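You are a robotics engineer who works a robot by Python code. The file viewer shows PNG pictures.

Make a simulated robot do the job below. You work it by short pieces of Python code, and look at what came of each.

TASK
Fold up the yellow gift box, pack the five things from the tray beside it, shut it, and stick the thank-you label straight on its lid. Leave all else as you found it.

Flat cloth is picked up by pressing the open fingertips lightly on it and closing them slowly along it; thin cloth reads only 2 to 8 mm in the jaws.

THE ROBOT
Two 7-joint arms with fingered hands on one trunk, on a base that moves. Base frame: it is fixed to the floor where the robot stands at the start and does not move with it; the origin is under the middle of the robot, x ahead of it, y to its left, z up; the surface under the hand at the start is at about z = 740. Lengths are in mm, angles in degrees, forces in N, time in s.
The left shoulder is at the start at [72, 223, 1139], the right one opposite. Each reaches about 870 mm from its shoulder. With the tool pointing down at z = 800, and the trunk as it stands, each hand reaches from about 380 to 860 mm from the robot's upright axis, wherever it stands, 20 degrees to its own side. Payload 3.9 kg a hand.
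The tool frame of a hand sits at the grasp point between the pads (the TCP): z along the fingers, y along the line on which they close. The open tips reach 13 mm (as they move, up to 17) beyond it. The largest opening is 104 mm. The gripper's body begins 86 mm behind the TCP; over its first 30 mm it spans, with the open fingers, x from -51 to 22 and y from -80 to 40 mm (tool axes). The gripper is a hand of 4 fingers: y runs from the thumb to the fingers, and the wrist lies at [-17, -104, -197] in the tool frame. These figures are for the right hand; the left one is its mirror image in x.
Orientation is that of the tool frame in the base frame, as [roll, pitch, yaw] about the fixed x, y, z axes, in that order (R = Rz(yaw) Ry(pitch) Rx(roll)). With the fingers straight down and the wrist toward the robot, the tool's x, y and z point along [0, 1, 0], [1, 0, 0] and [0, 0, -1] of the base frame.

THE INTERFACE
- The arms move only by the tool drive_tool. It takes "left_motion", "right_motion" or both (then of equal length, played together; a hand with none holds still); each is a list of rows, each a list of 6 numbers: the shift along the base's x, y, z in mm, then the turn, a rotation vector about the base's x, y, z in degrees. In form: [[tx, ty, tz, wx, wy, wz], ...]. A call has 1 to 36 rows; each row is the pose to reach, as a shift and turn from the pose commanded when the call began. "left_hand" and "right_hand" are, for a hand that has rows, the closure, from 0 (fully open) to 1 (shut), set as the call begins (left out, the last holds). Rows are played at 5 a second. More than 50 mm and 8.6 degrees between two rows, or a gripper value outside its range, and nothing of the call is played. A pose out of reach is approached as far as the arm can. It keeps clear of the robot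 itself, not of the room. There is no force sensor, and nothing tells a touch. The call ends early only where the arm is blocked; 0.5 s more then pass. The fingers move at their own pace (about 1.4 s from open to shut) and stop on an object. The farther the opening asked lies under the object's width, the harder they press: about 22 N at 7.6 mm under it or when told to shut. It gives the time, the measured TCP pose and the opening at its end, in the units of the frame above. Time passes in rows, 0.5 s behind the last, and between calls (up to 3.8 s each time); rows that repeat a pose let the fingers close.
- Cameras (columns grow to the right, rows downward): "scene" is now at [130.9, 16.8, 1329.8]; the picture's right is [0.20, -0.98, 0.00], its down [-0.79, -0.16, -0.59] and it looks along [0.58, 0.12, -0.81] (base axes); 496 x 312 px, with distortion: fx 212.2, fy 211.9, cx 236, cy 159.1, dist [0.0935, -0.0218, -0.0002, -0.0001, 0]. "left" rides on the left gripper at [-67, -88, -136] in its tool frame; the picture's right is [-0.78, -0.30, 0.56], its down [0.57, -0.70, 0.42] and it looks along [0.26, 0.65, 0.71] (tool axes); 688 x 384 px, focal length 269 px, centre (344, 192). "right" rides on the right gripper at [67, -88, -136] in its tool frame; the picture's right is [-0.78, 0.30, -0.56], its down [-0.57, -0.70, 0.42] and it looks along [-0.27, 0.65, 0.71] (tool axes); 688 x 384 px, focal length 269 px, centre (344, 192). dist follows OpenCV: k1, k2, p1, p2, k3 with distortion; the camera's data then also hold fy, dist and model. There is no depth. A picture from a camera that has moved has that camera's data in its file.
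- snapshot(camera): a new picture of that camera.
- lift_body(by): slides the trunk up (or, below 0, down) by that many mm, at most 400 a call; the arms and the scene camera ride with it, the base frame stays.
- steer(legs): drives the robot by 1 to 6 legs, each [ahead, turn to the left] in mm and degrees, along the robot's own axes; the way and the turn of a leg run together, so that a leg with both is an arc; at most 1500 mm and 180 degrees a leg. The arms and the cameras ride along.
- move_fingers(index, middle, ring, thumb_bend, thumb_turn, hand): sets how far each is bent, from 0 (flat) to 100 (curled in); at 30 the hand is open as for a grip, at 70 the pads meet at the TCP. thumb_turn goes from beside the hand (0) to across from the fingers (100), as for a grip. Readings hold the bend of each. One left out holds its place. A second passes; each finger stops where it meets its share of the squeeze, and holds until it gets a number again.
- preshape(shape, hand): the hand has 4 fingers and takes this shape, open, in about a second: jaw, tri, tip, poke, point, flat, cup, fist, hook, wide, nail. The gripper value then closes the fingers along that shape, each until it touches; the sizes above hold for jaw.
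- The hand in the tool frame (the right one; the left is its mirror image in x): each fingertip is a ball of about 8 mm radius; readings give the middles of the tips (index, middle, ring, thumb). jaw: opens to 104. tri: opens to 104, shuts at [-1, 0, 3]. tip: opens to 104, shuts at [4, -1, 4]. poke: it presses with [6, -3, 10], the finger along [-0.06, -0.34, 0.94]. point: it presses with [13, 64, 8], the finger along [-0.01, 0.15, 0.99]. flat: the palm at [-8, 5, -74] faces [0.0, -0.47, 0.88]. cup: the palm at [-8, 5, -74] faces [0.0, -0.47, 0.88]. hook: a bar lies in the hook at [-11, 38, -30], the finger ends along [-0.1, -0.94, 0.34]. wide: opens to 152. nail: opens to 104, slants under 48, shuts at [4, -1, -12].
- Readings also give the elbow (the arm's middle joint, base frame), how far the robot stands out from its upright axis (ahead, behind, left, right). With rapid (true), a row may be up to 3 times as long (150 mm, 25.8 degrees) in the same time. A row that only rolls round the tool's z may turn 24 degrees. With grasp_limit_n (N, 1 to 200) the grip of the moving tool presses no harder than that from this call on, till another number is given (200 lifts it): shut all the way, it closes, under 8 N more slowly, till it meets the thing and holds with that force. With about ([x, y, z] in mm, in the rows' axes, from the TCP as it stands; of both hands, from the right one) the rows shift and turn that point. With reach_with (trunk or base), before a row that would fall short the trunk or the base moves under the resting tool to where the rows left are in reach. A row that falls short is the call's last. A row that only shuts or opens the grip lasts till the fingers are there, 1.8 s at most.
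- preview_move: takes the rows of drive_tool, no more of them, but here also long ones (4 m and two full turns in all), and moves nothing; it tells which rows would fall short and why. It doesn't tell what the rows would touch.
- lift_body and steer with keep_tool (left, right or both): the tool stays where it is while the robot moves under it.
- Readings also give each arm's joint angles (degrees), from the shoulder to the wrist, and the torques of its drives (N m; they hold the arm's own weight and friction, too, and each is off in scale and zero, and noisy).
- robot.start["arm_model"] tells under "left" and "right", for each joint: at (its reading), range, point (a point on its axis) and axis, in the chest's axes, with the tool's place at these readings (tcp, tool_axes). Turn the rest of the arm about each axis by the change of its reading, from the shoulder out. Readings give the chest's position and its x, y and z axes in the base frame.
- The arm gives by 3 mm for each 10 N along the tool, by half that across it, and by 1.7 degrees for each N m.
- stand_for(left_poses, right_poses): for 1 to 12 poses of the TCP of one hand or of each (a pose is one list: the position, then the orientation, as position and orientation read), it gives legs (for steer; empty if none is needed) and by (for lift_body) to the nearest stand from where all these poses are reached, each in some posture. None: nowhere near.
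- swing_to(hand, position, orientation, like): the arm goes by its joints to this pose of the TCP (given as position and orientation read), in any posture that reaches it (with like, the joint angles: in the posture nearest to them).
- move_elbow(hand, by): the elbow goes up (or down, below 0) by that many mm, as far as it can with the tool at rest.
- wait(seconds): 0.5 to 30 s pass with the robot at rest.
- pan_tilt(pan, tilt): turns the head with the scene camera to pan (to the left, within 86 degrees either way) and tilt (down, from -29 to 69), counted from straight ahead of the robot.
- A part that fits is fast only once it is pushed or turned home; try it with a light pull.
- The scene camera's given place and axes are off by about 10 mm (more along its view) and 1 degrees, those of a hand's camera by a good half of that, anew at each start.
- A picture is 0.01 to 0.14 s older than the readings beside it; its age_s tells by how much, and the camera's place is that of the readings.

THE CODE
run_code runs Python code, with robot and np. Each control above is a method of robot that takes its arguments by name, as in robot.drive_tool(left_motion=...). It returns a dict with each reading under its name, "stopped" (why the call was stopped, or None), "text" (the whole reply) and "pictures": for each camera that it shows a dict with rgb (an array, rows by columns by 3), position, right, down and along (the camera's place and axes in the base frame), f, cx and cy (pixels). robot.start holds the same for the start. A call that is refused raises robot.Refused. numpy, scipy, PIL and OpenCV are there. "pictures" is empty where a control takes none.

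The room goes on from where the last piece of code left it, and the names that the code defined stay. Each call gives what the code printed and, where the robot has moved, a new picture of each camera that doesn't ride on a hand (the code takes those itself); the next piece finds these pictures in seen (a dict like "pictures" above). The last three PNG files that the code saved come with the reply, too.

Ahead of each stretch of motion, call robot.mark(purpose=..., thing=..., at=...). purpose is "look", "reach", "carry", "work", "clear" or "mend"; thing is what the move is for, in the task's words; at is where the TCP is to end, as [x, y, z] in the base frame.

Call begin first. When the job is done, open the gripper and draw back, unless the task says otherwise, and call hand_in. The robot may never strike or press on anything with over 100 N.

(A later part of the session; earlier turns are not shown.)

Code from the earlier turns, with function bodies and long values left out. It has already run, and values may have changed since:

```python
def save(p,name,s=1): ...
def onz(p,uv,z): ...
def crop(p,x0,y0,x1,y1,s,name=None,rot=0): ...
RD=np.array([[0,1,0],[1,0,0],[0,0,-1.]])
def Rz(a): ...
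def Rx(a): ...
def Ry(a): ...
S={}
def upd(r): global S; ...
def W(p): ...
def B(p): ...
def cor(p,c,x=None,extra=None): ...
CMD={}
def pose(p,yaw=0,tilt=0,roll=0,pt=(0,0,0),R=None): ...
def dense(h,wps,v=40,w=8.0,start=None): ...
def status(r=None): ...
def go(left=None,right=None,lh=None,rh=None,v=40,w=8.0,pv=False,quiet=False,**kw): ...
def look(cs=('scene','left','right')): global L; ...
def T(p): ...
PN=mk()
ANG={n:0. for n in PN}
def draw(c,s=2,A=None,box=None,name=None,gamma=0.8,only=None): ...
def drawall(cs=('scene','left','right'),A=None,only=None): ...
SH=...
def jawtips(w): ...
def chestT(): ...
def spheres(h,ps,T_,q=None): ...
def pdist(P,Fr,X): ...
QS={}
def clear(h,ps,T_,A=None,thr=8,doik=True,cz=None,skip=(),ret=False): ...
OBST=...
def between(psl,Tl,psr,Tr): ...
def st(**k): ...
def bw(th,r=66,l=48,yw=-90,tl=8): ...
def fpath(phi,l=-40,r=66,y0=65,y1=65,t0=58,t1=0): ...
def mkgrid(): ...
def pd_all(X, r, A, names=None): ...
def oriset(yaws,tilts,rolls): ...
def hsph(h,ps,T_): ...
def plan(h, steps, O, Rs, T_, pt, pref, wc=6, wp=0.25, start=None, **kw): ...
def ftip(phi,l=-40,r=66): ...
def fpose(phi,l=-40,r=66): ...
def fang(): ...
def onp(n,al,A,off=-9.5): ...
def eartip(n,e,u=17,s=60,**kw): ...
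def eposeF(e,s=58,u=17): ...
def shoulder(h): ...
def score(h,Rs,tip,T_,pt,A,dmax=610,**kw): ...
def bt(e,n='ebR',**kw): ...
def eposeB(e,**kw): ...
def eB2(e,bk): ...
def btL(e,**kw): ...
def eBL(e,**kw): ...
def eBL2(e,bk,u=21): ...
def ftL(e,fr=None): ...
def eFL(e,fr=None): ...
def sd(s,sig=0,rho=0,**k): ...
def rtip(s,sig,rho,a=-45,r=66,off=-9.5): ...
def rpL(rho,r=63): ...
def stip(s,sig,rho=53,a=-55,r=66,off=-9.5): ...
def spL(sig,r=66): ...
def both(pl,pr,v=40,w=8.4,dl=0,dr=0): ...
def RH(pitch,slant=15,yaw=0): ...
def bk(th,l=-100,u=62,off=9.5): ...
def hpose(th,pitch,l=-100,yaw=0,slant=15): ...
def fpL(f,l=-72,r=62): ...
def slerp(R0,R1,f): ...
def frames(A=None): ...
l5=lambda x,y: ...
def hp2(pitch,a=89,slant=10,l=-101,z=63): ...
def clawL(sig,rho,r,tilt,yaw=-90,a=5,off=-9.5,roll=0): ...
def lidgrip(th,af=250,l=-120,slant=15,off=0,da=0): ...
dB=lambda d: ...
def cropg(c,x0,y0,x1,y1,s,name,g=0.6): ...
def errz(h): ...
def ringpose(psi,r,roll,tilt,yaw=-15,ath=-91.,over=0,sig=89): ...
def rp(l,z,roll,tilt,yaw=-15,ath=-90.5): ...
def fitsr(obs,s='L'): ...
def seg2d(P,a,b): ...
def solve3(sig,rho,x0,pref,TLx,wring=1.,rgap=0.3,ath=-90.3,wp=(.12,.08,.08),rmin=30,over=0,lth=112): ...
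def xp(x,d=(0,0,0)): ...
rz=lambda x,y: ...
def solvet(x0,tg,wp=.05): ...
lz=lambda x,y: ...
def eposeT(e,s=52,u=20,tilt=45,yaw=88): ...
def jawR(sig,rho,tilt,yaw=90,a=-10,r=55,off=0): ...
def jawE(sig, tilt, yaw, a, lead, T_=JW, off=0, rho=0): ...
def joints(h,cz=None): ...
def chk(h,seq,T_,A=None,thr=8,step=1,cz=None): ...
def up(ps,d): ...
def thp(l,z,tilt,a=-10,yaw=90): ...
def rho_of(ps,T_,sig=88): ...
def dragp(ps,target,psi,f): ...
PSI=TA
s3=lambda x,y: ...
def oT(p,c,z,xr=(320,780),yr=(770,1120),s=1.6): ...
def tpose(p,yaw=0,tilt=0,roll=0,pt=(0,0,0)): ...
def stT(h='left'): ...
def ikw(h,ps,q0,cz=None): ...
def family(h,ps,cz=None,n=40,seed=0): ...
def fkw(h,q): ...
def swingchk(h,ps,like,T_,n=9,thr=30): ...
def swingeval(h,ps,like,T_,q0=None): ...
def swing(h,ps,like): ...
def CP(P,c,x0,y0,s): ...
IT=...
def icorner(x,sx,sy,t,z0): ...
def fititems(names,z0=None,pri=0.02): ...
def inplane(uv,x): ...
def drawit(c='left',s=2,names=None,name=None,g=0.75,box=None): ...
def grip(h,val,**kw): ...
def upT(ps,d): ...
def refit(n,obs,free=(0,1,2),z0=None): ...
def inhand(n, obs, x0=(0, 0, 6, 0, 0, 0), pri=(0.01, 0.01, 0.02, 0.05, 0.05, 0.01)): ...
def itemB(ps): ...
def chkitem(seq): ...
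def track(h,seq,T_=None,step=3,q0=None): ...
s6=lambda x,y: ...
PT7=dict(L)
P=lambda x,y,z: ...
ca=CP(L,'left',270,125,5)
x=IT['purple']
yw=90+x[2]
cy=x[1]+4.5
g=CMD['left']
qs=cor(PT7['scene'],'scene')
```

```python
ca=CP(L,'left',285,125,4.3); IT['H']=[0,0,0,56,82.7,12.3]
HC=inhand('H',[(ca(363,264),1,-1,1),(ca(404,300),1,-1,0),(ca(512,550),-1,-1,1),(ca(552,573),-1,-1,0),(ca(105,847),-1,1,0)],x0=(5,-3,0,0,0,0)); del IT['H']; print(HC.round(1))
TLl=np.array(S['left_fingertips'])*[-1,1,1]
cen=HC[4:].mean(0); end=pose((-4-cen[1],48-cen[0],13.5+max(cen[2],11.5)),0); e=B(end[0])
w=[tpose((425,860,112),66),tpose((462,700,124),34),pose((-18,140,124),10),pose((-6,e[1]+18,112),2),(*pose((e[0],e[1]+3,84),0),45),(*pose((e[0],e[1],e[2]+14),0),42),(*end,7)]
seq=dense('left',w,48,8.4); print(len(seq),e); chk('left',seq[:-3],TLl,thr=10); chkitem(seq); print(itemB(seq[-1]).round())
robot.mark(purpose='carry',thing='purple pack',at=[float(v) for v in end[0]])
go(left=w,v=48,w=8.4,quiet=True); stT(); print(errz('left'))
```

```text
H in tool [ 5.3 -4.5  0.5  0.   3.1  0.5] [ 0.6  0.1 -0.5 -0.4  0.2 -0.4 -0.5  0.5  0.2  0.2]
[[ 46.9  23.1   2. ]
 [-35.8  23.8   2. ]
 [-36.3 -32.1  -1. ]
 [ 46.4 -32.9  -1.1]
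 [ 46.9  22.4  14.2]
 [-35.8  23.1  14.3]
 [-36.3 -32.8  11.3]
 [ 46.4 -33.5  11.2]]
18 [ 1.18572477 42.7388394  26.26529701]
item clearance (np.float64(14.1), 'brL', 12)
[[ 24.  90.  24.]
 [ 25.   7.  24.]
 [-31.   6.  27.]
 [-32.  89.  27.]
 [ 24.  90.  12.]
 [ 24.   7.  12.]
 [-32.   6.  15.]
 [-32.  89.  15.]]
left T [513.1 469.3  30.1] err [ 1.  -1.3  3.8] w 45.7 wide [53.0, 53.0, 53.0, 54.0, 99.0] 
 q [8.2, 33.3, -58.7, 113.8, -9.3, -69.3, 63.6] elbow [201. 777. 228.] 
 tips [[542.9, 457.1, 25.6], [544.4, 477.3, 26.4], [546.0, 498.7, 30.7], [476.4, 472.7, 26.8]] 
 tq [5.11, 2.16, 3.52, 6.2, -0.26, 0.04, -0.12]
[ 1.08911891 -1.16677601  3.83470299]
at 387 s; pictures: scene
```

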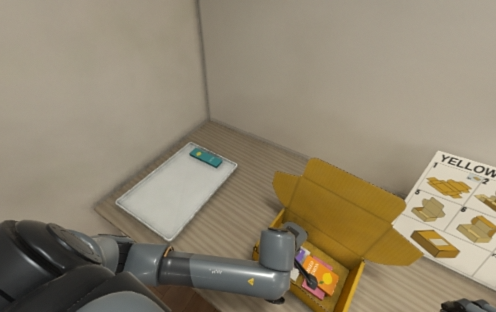

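```python
robot.mark(purpose='clear',thing='purple pack',at=[float(v) for v in W((0,43,68))])
c=pose((-1,43,30.5),0)
go(left=[c,c,pose((-2,43,38),0),pose((-3,44,70),0)],lh=0.53,v=48,quiet=True)
robot.mark(purpose='reach',thing='teal pack of straws',at=[float(v) for v in tpose((681,936,18))[0]])
w=[pose((-8,58,108),1),pose((-14,190,122),4),tpose((590,800,105),1),tpose((668,922,76),3.4),tpose((680,936,52),3.4)]
seq=dense('left',w,48,8.4); chk('left',seq,jawtips(72),thr=9); track('left',seq,jawtips(72),6)
go(left=w,lh=0.61,v=48,w=8.4,quiet=True); stT(); print(S['left_fingertips'])
look(()); PT8=dict(L); drawit(names=['teal']); crop(L['scene'],230,150,380,312,6,'scene.png')
```

```text
left 13 [116. 524.  52.] TRAY indexT:9
0 [505. 487. 108.] [  8.  37. -54. 128.  -4. -81.  59.] e 0 elbow [202. 789. 238.] maxY 849
6 [559. 727. 112.] [ -8.  62. -21. 125.  25. -56.  46.] e 0 elbow [138. 890. 334.] maxY 949
12 [668. 922.  76.] [ 13.  62. -24.  82.  55. -42.  15.] e 0 elbow [222. 885. 347.] maxY 973
13 [680. 936.  52.] [ 18.  59. -26.  73.  58. -39.   9.] e 0 elbow [242. 873. 337.] maxY 987
left T [682.5 937.4  51. ] err [ 2.5  1.4 -1. ] w 58.9 wide [47.0, 47.0, 47.0, 48.0, 100.0] 
 q [18.9, 60.3, -29.0, 72.3, 59.8, -37.9, 9.6] elbow [245. 878. 342.] 
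 tips [[720.3, 929.4, 46.7], [720.3, 950.6, 46.8], [717.3, 972.2, 50.3], [644.4, 935.0, 48.0]] 
 tq [12.13, 14.94, 8.65, 3.37, -0.71, 0.64, -0.1]
[[-10.1, 37.3, 4.3], [11.1, 38.5, 4.1], [32.8, 36.7, 0.6], [-0.3, -38.1, 3.1]]
at 391 s; pictures: scene, left.png, scene.png
```

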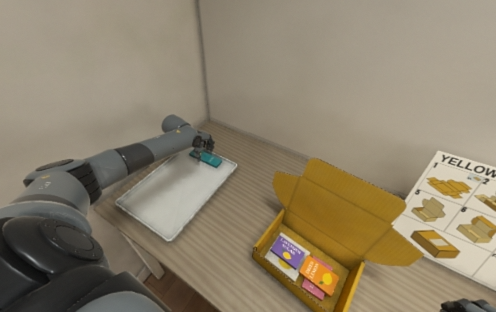

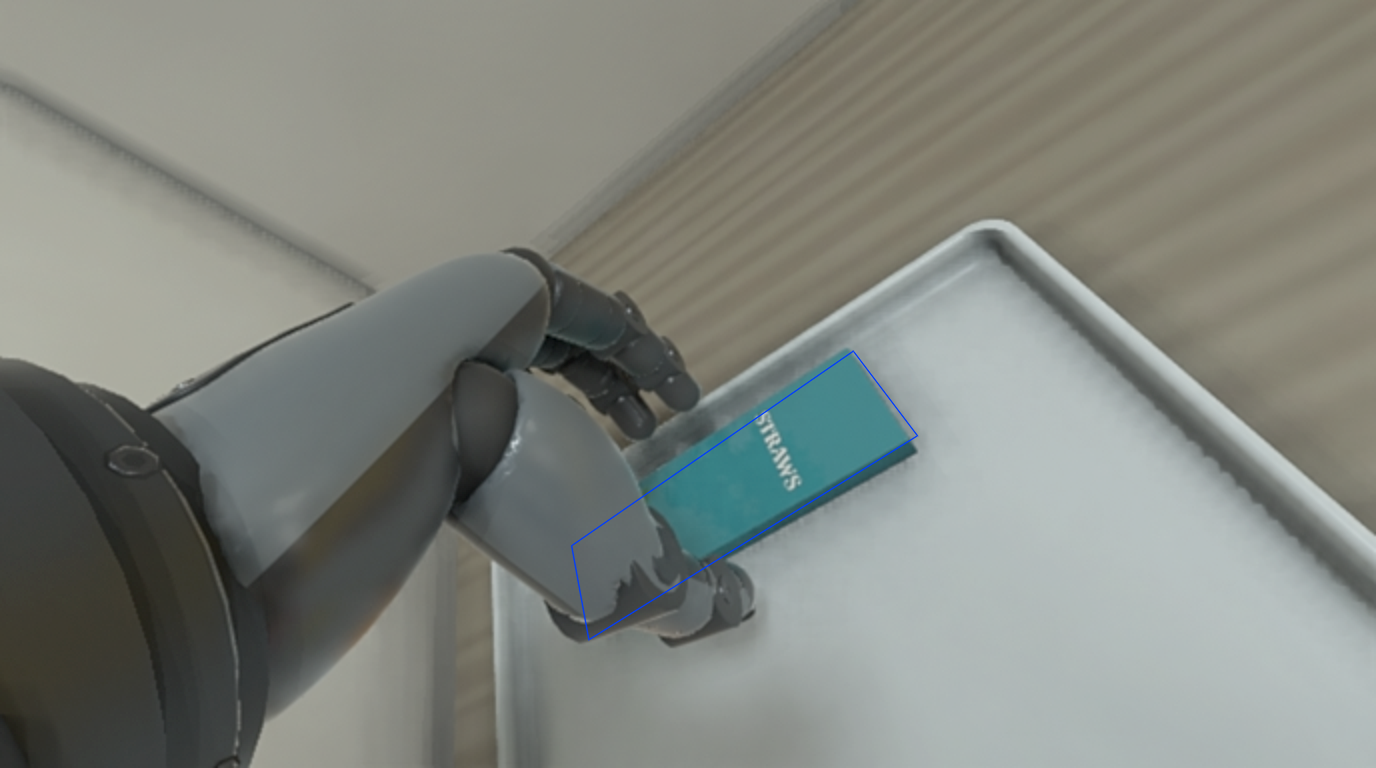

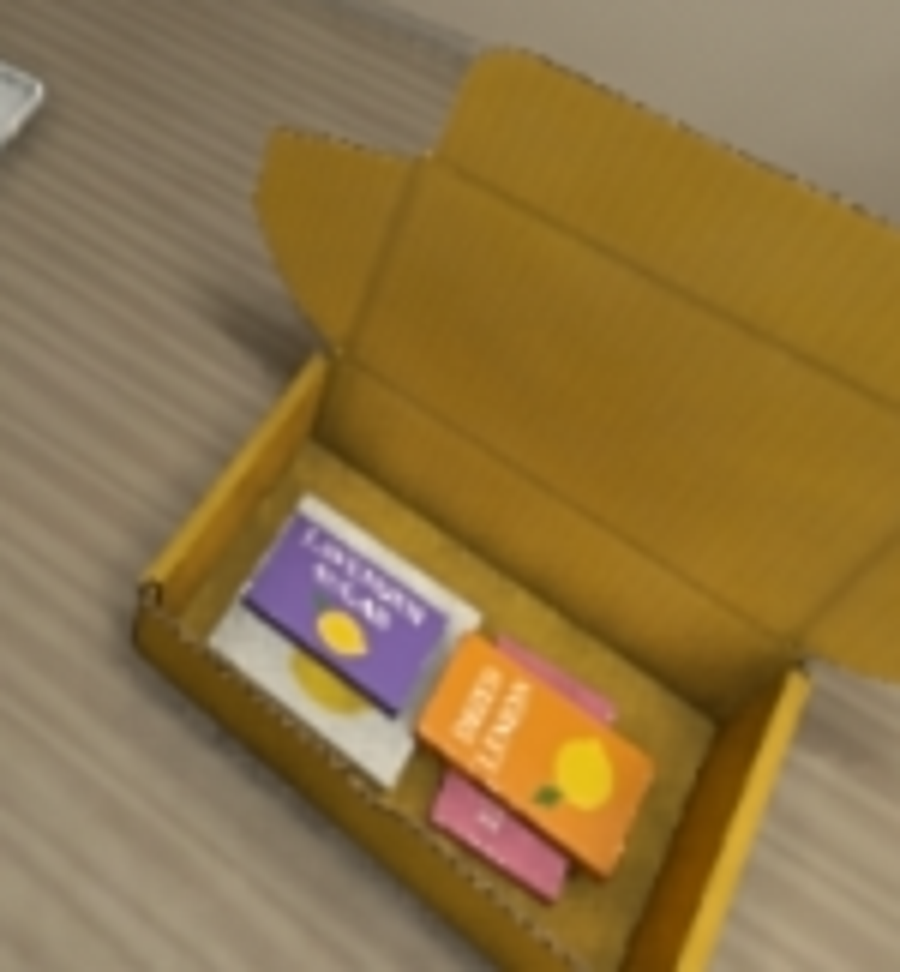

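```python
q=cor(PT8['left'],'left')
cropg('left',300,160,470,300,6,'a.png',0.7)
for z in(757,759): 
    print(z,'far edge',T(onz(q,np.array([[846,348],[640,482]])/2,z))[:,:2].round(1).tolist(),'near edge',T(onz(q,np.array([[909,435],[703,561]])/2,z))[:,:2].round(1).tolist(),'rim outer',T(onz(q,np.array([[622,455],[800,340],[965,227]])/2,z))[:,:2].round(1).tolist())
```

```text
757 far edge [[717.3, 869.7], [715.1, 974.3]] near edge [[673.6, 867.7], [669.2, 955.3]] rim outer [[733.4, 980.4], [733.0, 883.4], [735.2, 810.1]]
759 far edge [[715.9, 869.6], [713.7, 973.0]] near edge [[672.7, 867.6], [668.4, 954.2]] rim outer [[731.8, 979.1], [731.4, 883.2], [733.6, 810.7]]
at 391 s; pictures: a.png
```

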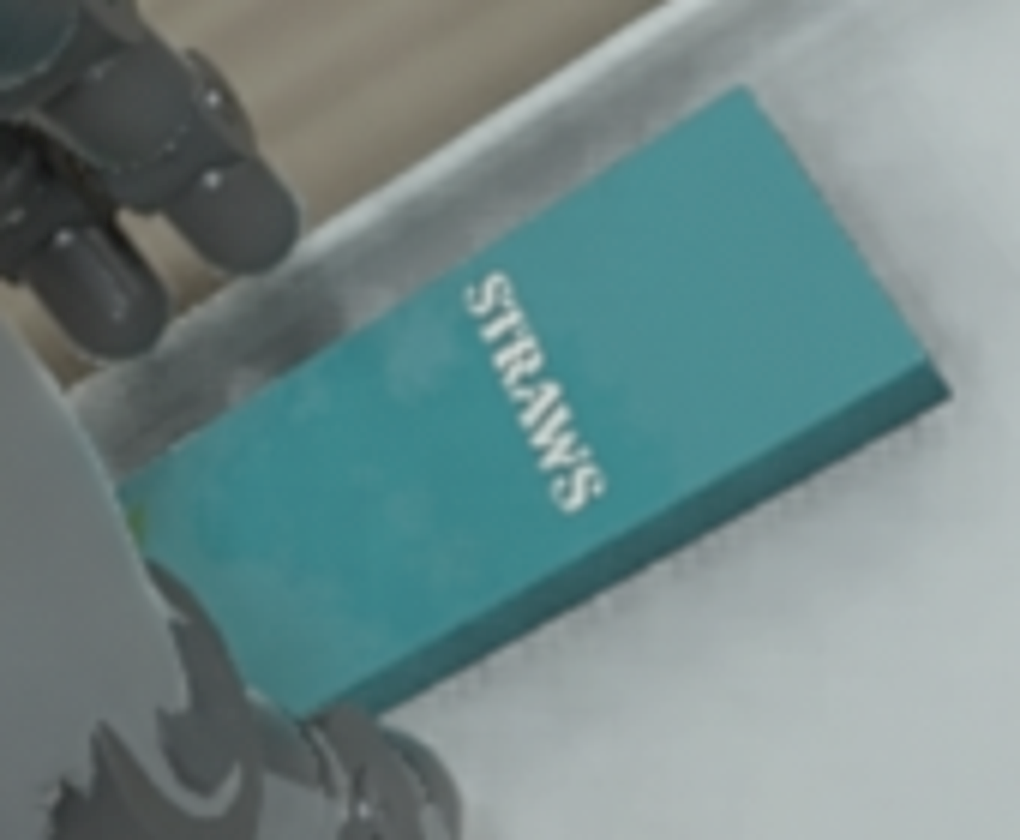

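```python
P=lambda x,z: tpose((x,936,z),2.2)
robot.mark(purpose='reach',thing='teal pack of straws',at=[float(v) for v in P(673,18.5)[0]])
go(left=[P(681.7,36),(*P(681.7,24.8),6),(*P(668.5,23.5),7),P(673,23.5),P(673.5,18.7)],v=20,quiet=True); stT()
look(()); save(L['left'],'left.png',2)
grip('left',1.0); stT()
```

```text
left T [674.  937.2  19.6] err [0.5 1.2 0.9] w 59.4 wide [47.0, 47.0, 47.0, 47.0, 100.0] 
 q [18.6, 57.4, -30.1, 68.4, 60.5, -34.5, 5.9] elbow [247. 867. 334.] 
 tips [[711.7, 928.5, 15.4], [712.0, 949.7, 15.6], [709.4, 971.4, 19.1], [635.9, 935.4, 16.4]] 
 tq [11.56, 13.55, 7.96, 3.65, -0.69, 0.58, -0.06]
left T [674.  937.1  19.9] err [0.5 1.1 1.2] w 46.6 wide [53.0, 53.0, 53.0, 50.0, 100.0] 
 q [18.6, 57.5, -30.1, 68.4, 60.5, -34.6, 6.0] elbow [247. 867. 334.] 
 tips [[704.8, 929.6, 15.7], [704.1, 949.5, 17.0], [703.2, 969.5, 18.2], [640.8, 936.0, 16.9]] 
 tq [11.52, 14.26, 7.49, 3.17, -0.54, 0.42, -0.14]
at 394 s; pictures: scene, left.png
```

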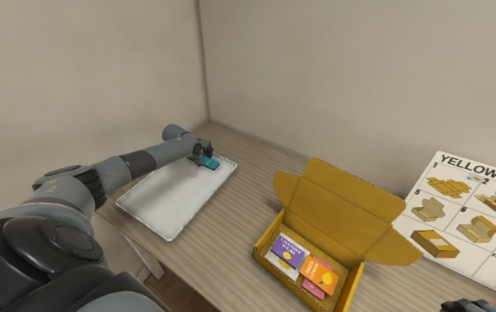

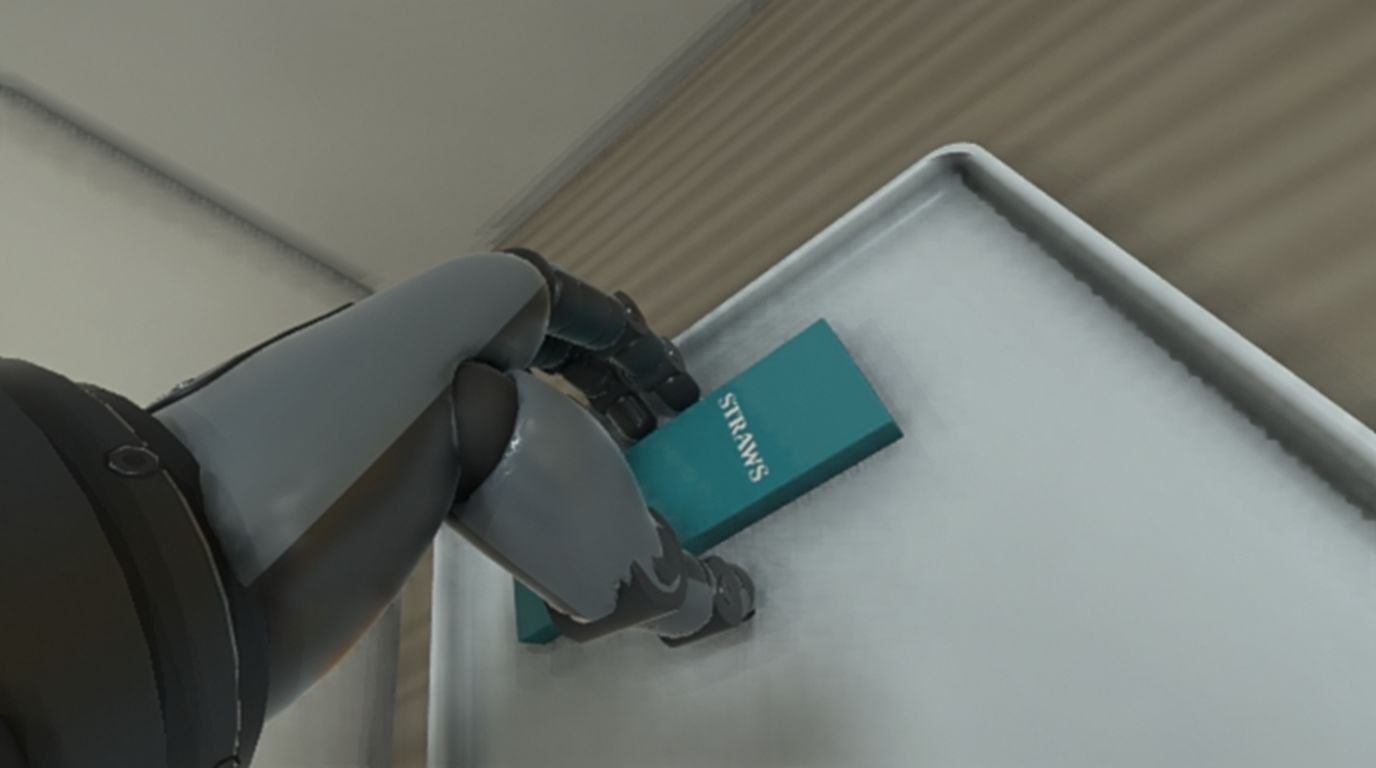

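```python
g=CMD['left']
robot.mark(purpose='carry',thing='teal pack of straws',at=[float(v) for v in W((0,0,41))])
go(left=[upT(g,(0,0,3)),upT(g,(-1,0,7)),upT(g,(-3,-1,15)),upT(g,(-9,-7,31)),upT(g,(-24,-24,55))],v=40,quiet=True); stT(); print(S['left_fingertips'])
look(()); cropg('left',240,125,475,384,4.3,'a.png',0.55)
```

```text
left T [649.7 910.5  75.6] err [ 0.2 -1.5  1.9] w 36.6 wide [57.0, 57.0, 57.0, 59.0, 100.0] 
 q [9.3, 65.7, -24.4, 87.3, 54.4, -39.6, 18.9] elbow [205. 897. 356.] 
 tips [[674.9, 902.5, 71.9], [673.8, 922.7, 72.7], [673.1, 943.3, 74.5], [619.3, 910.2, 73.0]] 
 tq [11.0, 14.2, 9.2, 2.79, -0.73, 0.5, -0.14]
[[-9.0, 24.9, 3.8], [11.2, 24.6, 3.0], [31.8, 24.7, 1.2], [0.8, -30.4, 2.5]]
at 395 s; pictures: scene, a.png
```

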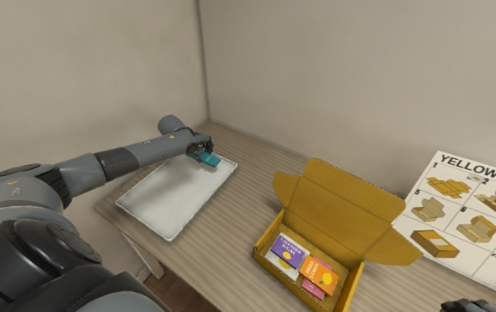

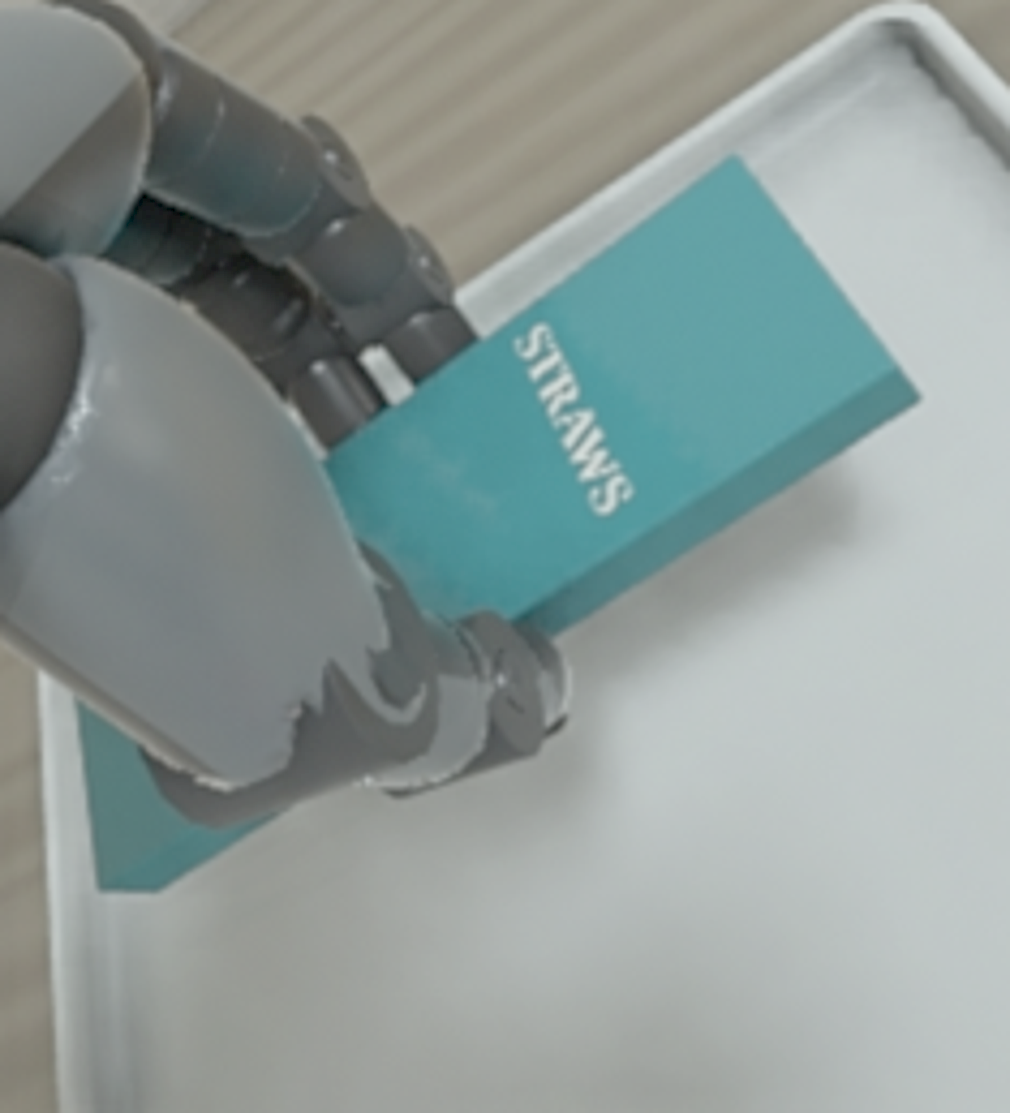

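```python
ca=CP(L,'left',240,125,4.3); IT['H']=[0,0,0,44.5,150,12.7]
HC=inhand('H',[(ca(734,153),1,-1,1),(ca(897,365),-1,-1,1),(ca(921,398),-1,-1,0),(ca(99,890),-1,1,1),(ca(160,892),-1,1,0)],x0=(5,-3,0,0,0,0)); del IT['H']; print(HC.round(1))
TLl=np.array(S['left_fingertips'])*[-1,1,1]
cen=HC[4:].mean(0); end=pose((-4-cen[1],0-cen[0],30+max(cen[2],11.5)),0); e=B(end[0])
w=[tpose((575,800,112),0),pose((-12,200,125),1),pose((-6,50,125),0),pose((-2,e[1]+10,112),0),(*pose((e[0],e[1],84),0),45),(*pose((e[0],e[1],e[2]+14),0),42),(*end,7)]
seq=dense('left',w,48,8.4); print(len(seq),e); chk('left',seq[:-3],TLl,thr=12); chkitem(seq); print(itemB(seq[-1]).round())
robot.mark(purpose='carry',thing='teal pack of straws',at=[float(v) for v in end[0]])
go(left=w,v=48,w=8.4,quiet=True); stT(); print(errz('left')); look(()); drawall(('left',))
```

```text
H in tool [ 7.2 -0.1  1.6 -0.2 -0.5  1.2] [-0.2 -0.  -0.1 -0.   0.2  0.1  0.4 -0.1 -0.5  0.1]
[[ 82.6  20.6   1.7]
 [-67.3  23.8   1.1]
 [-68.3 -20.7   1.5]
 [ 81.7 -23.9   2.1]
 [ 82.6  20.7  14.4]
 [-67.4  23.9  13.8]
 [-68.3 -20.6  14.2]
 [ 81.6 -23.8  14.8]]
17 [-4.04790096 -7.12040161 44.31552431]
item clearance (np.float64(19.9), 'roL', 11)
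[[ 17.  76.  43.]
 [ 20. -74.  43.]
 [-25. -75.  43.]
 [-28.  75.  42.]
 [ 17.  75.  30.]
 [ 20. -75.  30.]
 [-25. -75.  30.]
 [-28.  75.  30.]]
left T [502.5 421.8  44. ] err [ 1.1  0.1 -0.3] w 35.9 wide [57.0, 57.0, 57.0, 59.0, 100.0] 
 q [12.7, 27.8, -64.1, 113.0, -10.7, -76.3, 67.0] elbow [221. 749. 220.] 
 tips [[526.3, 410.1, 40.2], [528.2, 430.2, 41.0], [530.5, 450.7, 42.9], [472.4, 425.9, 41.5]] 
 tq [7.22, 0.71, 4.77, 8.28, -1.15, 0.18, -0.12]
[ 1.10367239  0.26456721 -0.31552431]
at 399 s; pictures: scene, left.png
```

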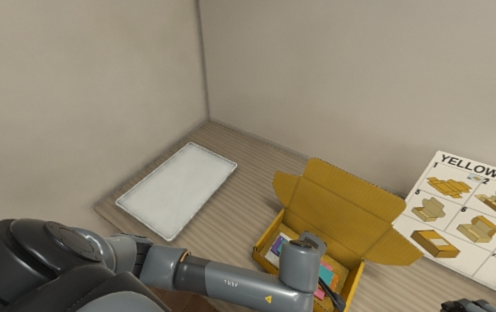

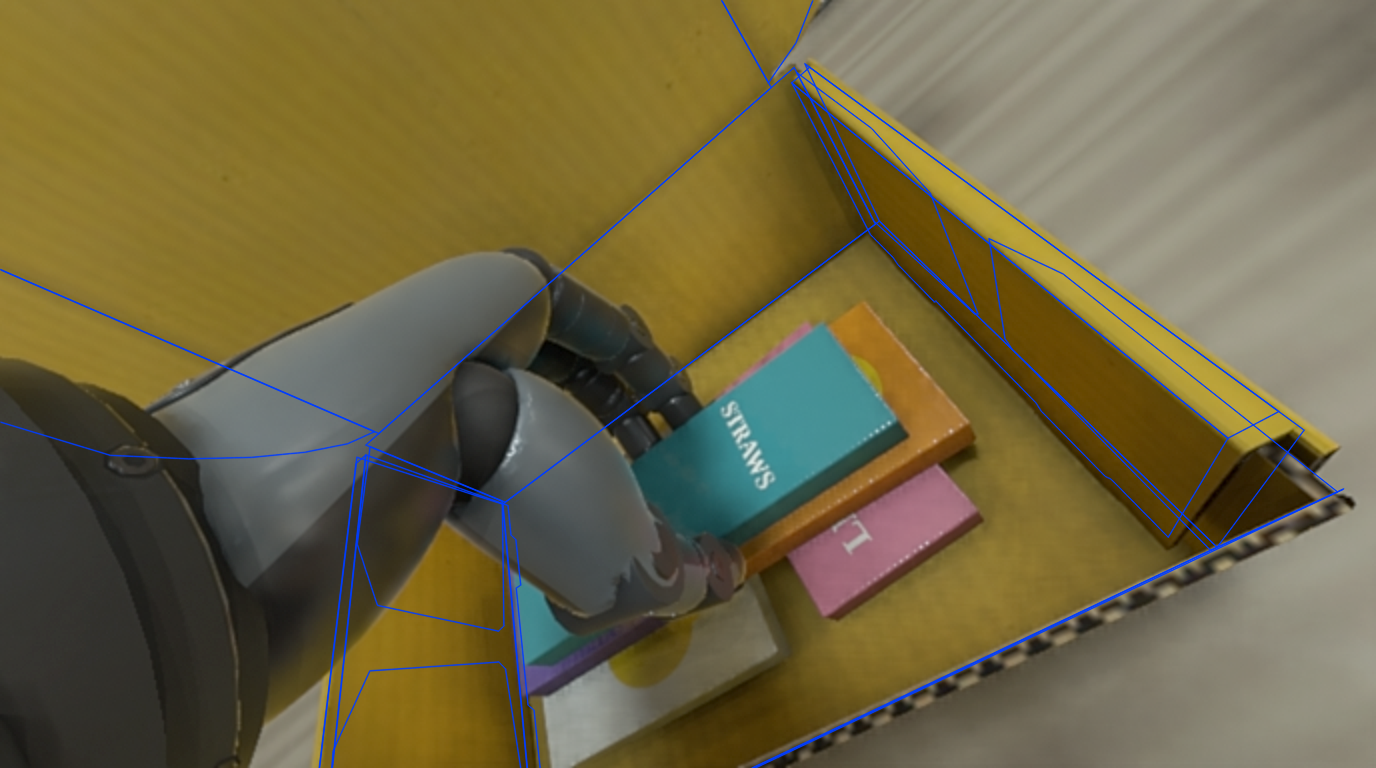

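```python
def SHand(h,pitch=5,slant=15,yaw=0):
    s=1 if h=='right' else -1
    return Rz(PSI)@Rz(s*yaw)@Ry(pitch)@Rx(s*(90-slant))@RD
J60=np.array(jawtips(60),float); J60[3,2]=3
def dustp(h,d,r=55,s=97,yaw=0,off=-9.5,slant=15,**kw):
    n='dustR' if h=='right' else 'dustL'; sg=-1 if h=='right' else 1
    return pose(onp(n,(158+s,sg*(108.5+r)),st(**{n:d},**kw),off),R=SHand(h,5,slant,yaw),pt=J60[3])
def tuckhold(h,r=30,l=None,tilt=10,dz=0):
    l=(-68 if h=='left' else 68) if l is None else l
    return pose(onp('tuck',(312+r,l),st(tuck=0,lid=0),0)+[0,0,dz],0,tilt)
ANG.update(dustL=0.,dustR=0.,lid=0.,tuck=0.)
QS.clear(); hL=tuckhold('left'); print(B(hL[0]).round(),clear('left',hL,SH['shut'],thr=10),clear('left',hL,J60,thr=10,doik=False))
DS=[(-14,12),(0,12),(20,10),(45,6),(70,2),(95,0),(120,0),(145,0),(165,0)]
for d,yw in DS:
    ps=dustp('right',d,yaw=yw); print(d,B(ps[0]).round(),clear('right',ps,J60,st(dustR=max(d,0)),thr=10),between(hL,SH['shut'],ps,J60))
family('right',dustp('right',0,yaw=12),n=25); print(); family('left',hL,n=25)
```

```text
[102. -69. 266.] ik0 el113 w-97 tuck-ringT:-2 tuck+thumbT:-2 
-14 [ 155. -156.  174.] ik104 el118 w39  hands indexT/thumbT:106
0 [ 142. -160.  175.] ik96 el119 w41 dustR-thumbP:-1 dustR-thumbT:-1 hands indexT/thumbT:108
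20 [ 122. -161.  177.] ik84 el121 w42 dustR-thumbT:-0 dustR-thumbP:4 hands indexT/indexT:103
45 [ 100. -154.  178.] ik72 el125 w43 dustR-thumbT:-0 hands indexT/indexT:92
70 [  84. -139.  180.] ik66 el129 w43 dustR-thumbT:0 hands indexT/indexT:81
95 [  77. -117.  180.] ik69 el132 w41 dustR-thumbT:0 hands indexT/indexT:69
120 [ 80. -93. 180.] ik79 el132 w39 dustR-thumbT:-0 hands indexT/indexT:63
145 [ 93. -72. 179.] ik91 el132 w36 dustR-thumbT:-0 hands indexT/indexM:64
165 [109. -61. 178.] ik102 el130 w33 lid+thumbB:4 dustR-thumbT:0 dustR-thumbB:4 hands thumbT/thumbB:58
   [ 13.  -6.  27.  99.  63. -89.  13.] elbow [234. 210. 202.] margin 17
   [  5.  14.  10. 100.  81. -71.  19.] elbow [202. 118. 203.] margin 37
   [ 12.  57. -25.  98. 128. -36.   7.] elbow [225. -42. 323.] margin 36
   [  82.  -15.  123.   87.  -12. -112.  -37.] elbow [417. 311. 406.] margin 3
   [  60.   73.  -92.   85. -153.  -37.  -46.] elbow [324. -46. 464.] margin 11
   [  92.   -2.  144.   82.  -34. -105.  -51.] elbow [445. 269. 465.] margin 3
   [  71.   71. -109.   83. -139.  -42.  -54.] elbow [346. -31. 486.] margin 25
   [  84.   64. -131.   80. -121.  -51.  -62.] elbow [378.   0. 513.] margin 16
   [  7.  43. -20.  79. -53.  47. 169.] elbow [210.   5. 265.] margin 3
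   [ 25.  67. -60.  91.   5.  31. 134.] elbow [253. -57. 369.] margin 38
   [  62.   74. -109.  100.   54.   37.  101.] elbow [320. -49. 467.] margin 38
   [  89.   62. -144.  100.   79.   53.   91.] elbow [382.   6. 527.] margin 3

   [ 25.  -5. -43. 109. -19. -94.  40.] elbow [283. 582. 227.] margin 18
   [ 53.  27. -64. 117.  15. -94.  77.] elbow [399. 708. 339.] margin 21
   [ 79.  40. -85. 120.  32. -83.  99.] elbow [436. 729. 470.] margin 24
   [  98.   41. -102.  122.   39.  -72.  112.] elbow [437. 710. 559.] margin 22
   [ 117.   37. -118.  122.   45.  -59.  124.] elbow [417. 667. 640.] margin 22
   [  20.  -12.  -23.  116.  161.   92. -165.] elbow [261. 561. 222.] margin 3
   [  51.   25.  -44.  110. -161.   94. -124.] elbow [398. 704. 336.] margin 3
   [  79.   38.  -69.  107. -139.   82. -100.] elbow [439. 722. 477.] margin 25
   [ 111.   37. -101.  105. -121.   62.  -81.] elbow [426. 671. 620.] margin 39
at 399 s; pictures: none, as the robot has not moved
```

```python
def swingeval2(h,ps,like,T_,q0=None,verbose=False):
    q1,e,P=ikw(h,ps,like); q0=np.array(S[h+'_joint angles']) if q0 is None else q0; md=999; mo=999; mz=999; F=frames(); pts=[]
    for f in np.linspace(0,1,15):
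        q=q0+(q1-q0)*f; p=fkw(h,q); X,tg=spheres(h,p,T_,q); Tx=T(X[:,:3]); Xb=np.c_[B(X[:,:3]),X[:,3]]; pts.append(p[0])
        d=min(pdist(PN[n],F[n],Xb)[0].min() for n in('dustL','dustR','lid','tuck','sideL','sideR','front')); md=min(md,d); mz=min(mz,(Tx[:,2]-X[:,3]-739).min())
        o=min((np.linalg.norm(np.maximum(np.maximum(lo-Tx,Tx-hi),0),axis=1)-X[:,3]).min() for nm,lo,hi in OBST); mo=min(mo,o)
        if verbose: print(round(f,2),B(p[0]).round(),round(d),round(o))
    pts=np.array(pts); print(q1.round(),'e',round(e),'box',round(md),'obst',round(mo),'minz',round(mz),'len',round(np.linalg.norm(np.diff(pts,axis=0),axis=1).sum()),'chord',round(np.linalg.norm(pts[-1]-pts[0])),'elbow',P[3].round())
    return q1
p0=dustp('right',-8,yaw=12)
for d in((-10,-85,5),(-40,-110,5)):
    for like in([5,14,10,100,81,-71,19],[5,35,0,100,100,-55,10],[12,57,-25,98,128,-36,7]):
        swingeval2('right',up(p0,d),like,jawtips(72))
print(B(p0[0]))
```

```text
[  5.  20.  19.  95.  89. -78.  15.] e 0 box 60 obst 56 minz 135 len 410 chord 170 elbow [203.  84. 214.]
[  2.  38.   5.  94. 107. -63.  13.] e 0 box 60 obst 56 minz 135 len 332 chord 170 elbow [187.  12. 254.]
[  7.  60. -15.  91. 135. -48.   1.] e 0 box 60 obst 56 minz 133 len 264 chord 170 elbow [202. -53. 332.]
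[  1.  21.  22.  98.  91. -81.  14.] e 0 box 82 obst 89 minz 135 len 365 chord 140 elbow [176.  79. 212.]
[ -4.  39.   9.  97. 109. -65.  11.] e 0 box 82 obst 89 minz 135 len 287 chord 140 elbow [157.   5. 256.]
[ -1.  62. -10.  94. 138. -50.  -2.] e 0 box 82 obst 89 minz 133 len 222 chord 140 elbow [172. -62. 339.]
[ 149.2529992  -157.8961215   174.31167473]
at 399 s; pictures: none, as the robot has not moved
```

```python
hL=tuckhold('left',tilt=10)
wl=[pose((-4,-7,52),0),pose((-4,-8,110),0,4),pose((2,-30,220),0,16),pose((22,-52,305),0,20),pose((62,-64,332),0,18),pose((98,-68,326),0,13),(*hL,32)]
seq=dense('left',wl,48,8.4); chk('left',seq,J60,thr=12); track('left',seq,None,2); go(left=wl,v=48,pv=True)
```

```text
0 [501. 422.  52.] [ 13.  28. -64. 115. -10. -77.  66.] e 0 elbow [224. 748. 221.] 
2 [501. 421. 110.] [ 14.  29. -63. 123. -12. -83.  65.] e 0 elbow [229. 750. 224.] 
4 [504. 406. 183.] [ 17.  26. -64. 129. -18. -90.  64.] e 0 elbow [247. 738. 225.] 
6 [514. 386. 262.] [ 25.  20. -62. 132. -19. -99.  61.] e 0 elbow [285. 704. 231.] 
8 [541. 366. 318.] [  34.   13.  -56.  128.  -14. -104.   57.] e 0 elbow [327. 662. 250.] 
10 [596. 350. 326.] [  41.    8.  -48.  116.   -4. -103.   53.] e 0 elbow [356. 632. 272.] 
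12 [600. 349. 266.] [ 36.  10. -51. 112.  -4. -97.  55.] e 0 elbow [336. 644. 256.] 
13 rows: every row is in reach
left fingertips at the last pose, as now bent (base frame): [[669.0, 235.0, 1005.0], [674.0, 255.0, 1006.0], [679.0, 275.0, 1008.0], [619.0, 259.0, 997.0]]
at 399 s; pictures: scene
```

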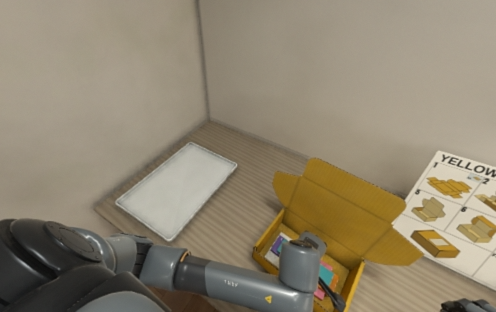

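```python
robot.mark(purpose='clear',thing='teal pack of straws',at=[float(v) for v in W((-4,-8,110))])
c=pose((-5.5,-7,42.5),0)
go(left=[c,c,c,wl[0],wl[1]],lh=0.61,v=48,quiet=True); look(()); PK=dict(L); save(L['left'],'a.png',1.5)
robot.mark(purpose='reach',thing='tuck flap of the lid, to hold it',at=[float(v) for v in hL[0]])
go(left=wl[2:],v=48,w=8.4,quiet=True)
robot.mark(purpose='look',thing='gift box lid',at=[float(v) for v in hL[0]])
upd(robot.pan_tilt(pan=-3,tilt=50)); status()
look(()); draw('left',2); draw('scene',4,None,(100,40,400,312))
```

```text
left B=[102.5 -68.1 263.5] err=[ 0.7  0.4 -2.2] rot=[ 0.2 -0.1 -0.1] w=58.2 wide bend=[47.0, 47.0, 47.0, 49.0, 100.0]
   q=[39.4, 14.0, -53.6, 112.9, 0.2, -96.5, 60.3] tq=[12.37, -0.79, 6.36, 6.04, -1.11, 0.31, -0.11]
   tipsB=[[139.8, -78.1, 266.4], [140.2, -57.2, 265.6], [140.2, -36.0, 268.7], [64.3, -67.3, 254.1]]
 right B=[ -29.8 -255.7  195.1] err=[ 5.9  1.9 -4.9] rot=[ 0.7 -0.1  0.1] w=72.4 jaw bend=[42.0, 42.0, 42.0, 43.0, 99.0]
   q=[-65.4, 93.4, 35.0, 144.0, 100.6, -14.4, -30.4] tq=[4.24, 1.6, 5.79, 0.84, -0.49, 0.89, -0.09]
   tipsB=[[-14.4, -213.3, 203.3], [4.0, -224.5, 203.2], [20.4, -238.6, 207.2], [-53.4, -291.3, 179.5]]
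at 405 s; pictures: scene, a.png, left.png, scene.png
```

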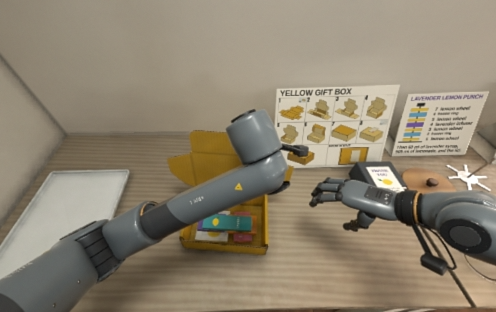

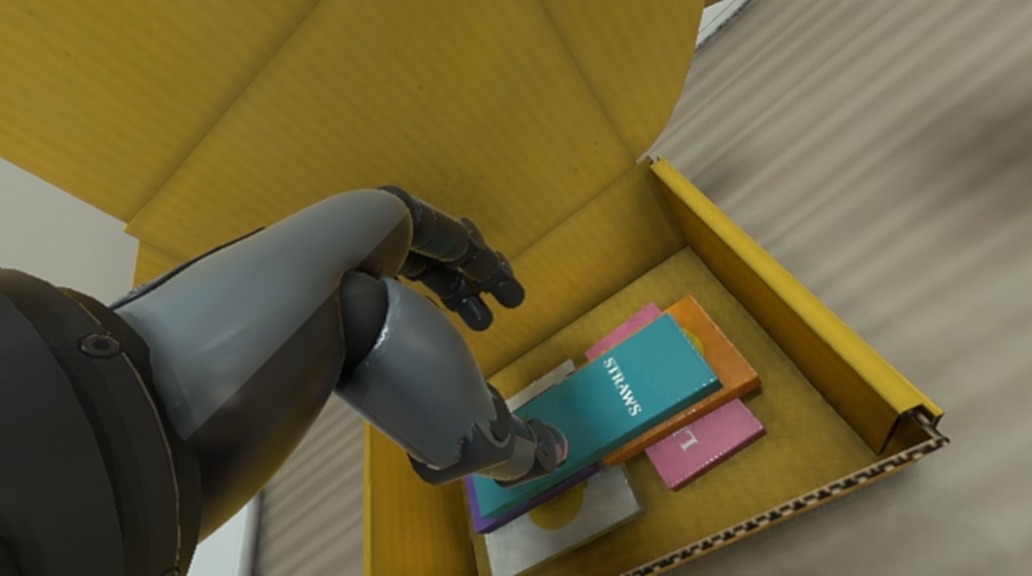

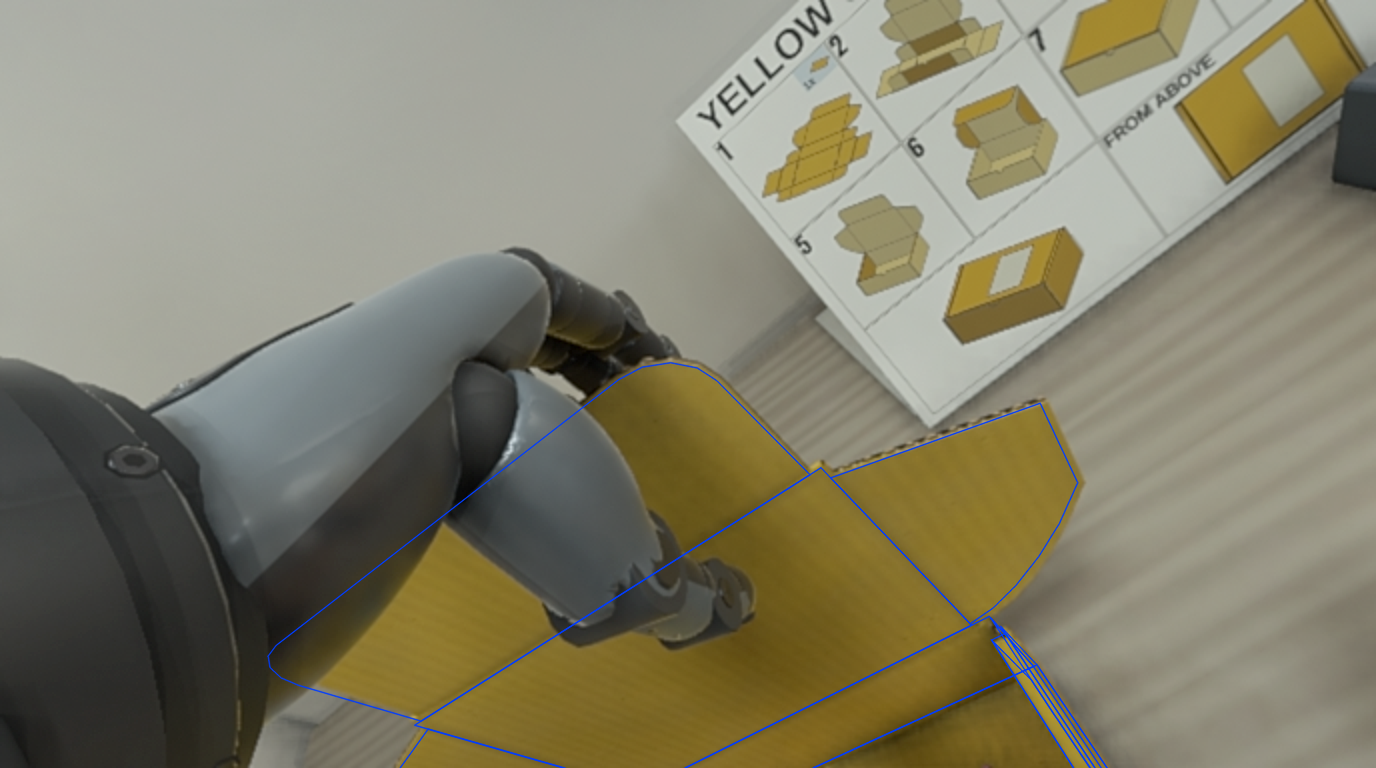

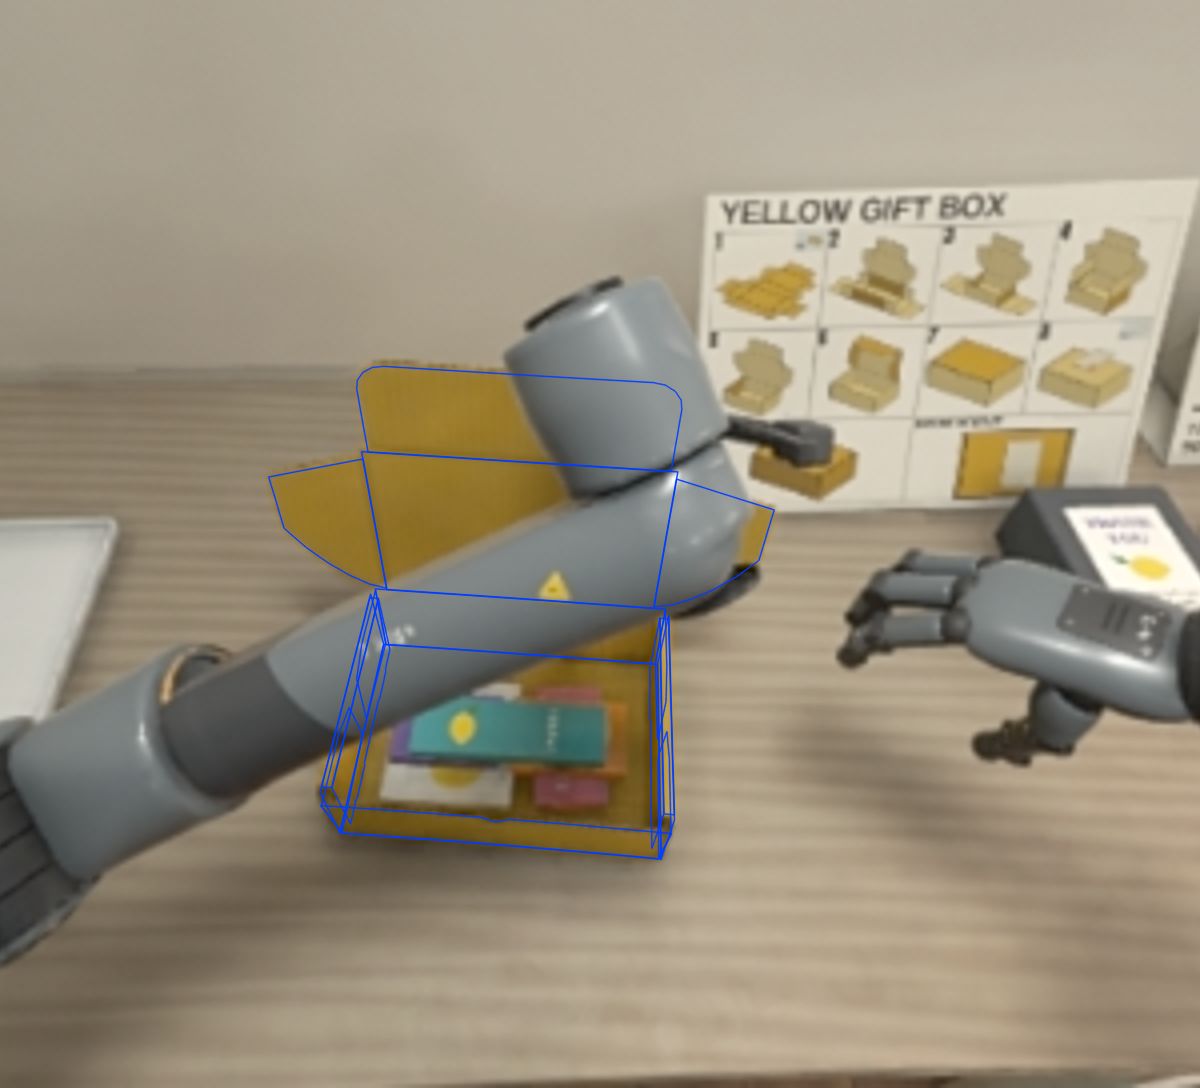

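```python
PC1=dict(L)
robot.mark(purpose='work',thing='hold the lid by its tuck flap',at=[float(v) for v in hL[0]])
grip('left',1.0)
p0=dustp('right',-12,yaw=12); pre=up(p0,(-12,-85,5))
q1=swingeval2('right',pre,[2,40,3,94,109,-62,12],jawtips(72))
robot.mark(purpose='reach',thing='right dust flap',at=[float(v) for v in p0[0]])
swing('right',pre,q1); status()
look(()); draw('left',2); draw('right',2)
```

```text
[  3.  40.   3.  94. 109. -61.  12.] e 0 box 59 obst 54 minz 135 len 327 chord 171 elbow [189.   5. 259.]
swing t 412.0 None time_s: 412.0
left_position: [648.3, 249.7, 1004.0]
left_orientation: [170.0, -0.1, 74.4]
left_width: 0.1
left_shape: wide
left_bend: [71.0, 71.0, 71.0, 67.0, 100.0]
left_fingertips: [[-6.9, 3.4, 2.6]
 left B=[103.4 -69.1 265. ] err=[ 1.6 -0.6 -0.7] rot=[ 0.1 -0.  -0.2] w=0.1 wide bend=[71.0, 71.0, 71.0, 67.0, 100.0]
   q=[39.5, 13.9, -53.5, 112.8, 0.4, -96.4, 60.2] tq=[13.03, -1.06, 6.63, 6.68, -1.31, 0.49, 0.0]
   tipsB=[[107.2, -76.0, 263.0], [107.3, -58.0, 262.9], [107.4, -38.8, 265.9], [94.1, -68.6, 261.2]]
 right B=[ 141.3 -242.6  178.8] err=[ 0.4 -1.  -0.2] rot=[-0.3 -0.1 -0. ] w=72.4 jaw bend=[42.0, 42.0, 42.0, 43.0, 99.0]
   q=[2.7, 39.9, 3.2, 93.4, 108.3, -61.4, 12.0] tq=[10.81, 7.77, 5.67, 5.56, 0.76, 0.36, -0.21]
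   tipsB=[[184.1, -226.8, 184.0], [184.1, -232.4, 163.2], [183.0, -243.2, 143.9], [96.4, -248.6, 181.9]]
at 412 s; pictures: scene, left.png, right.png
```

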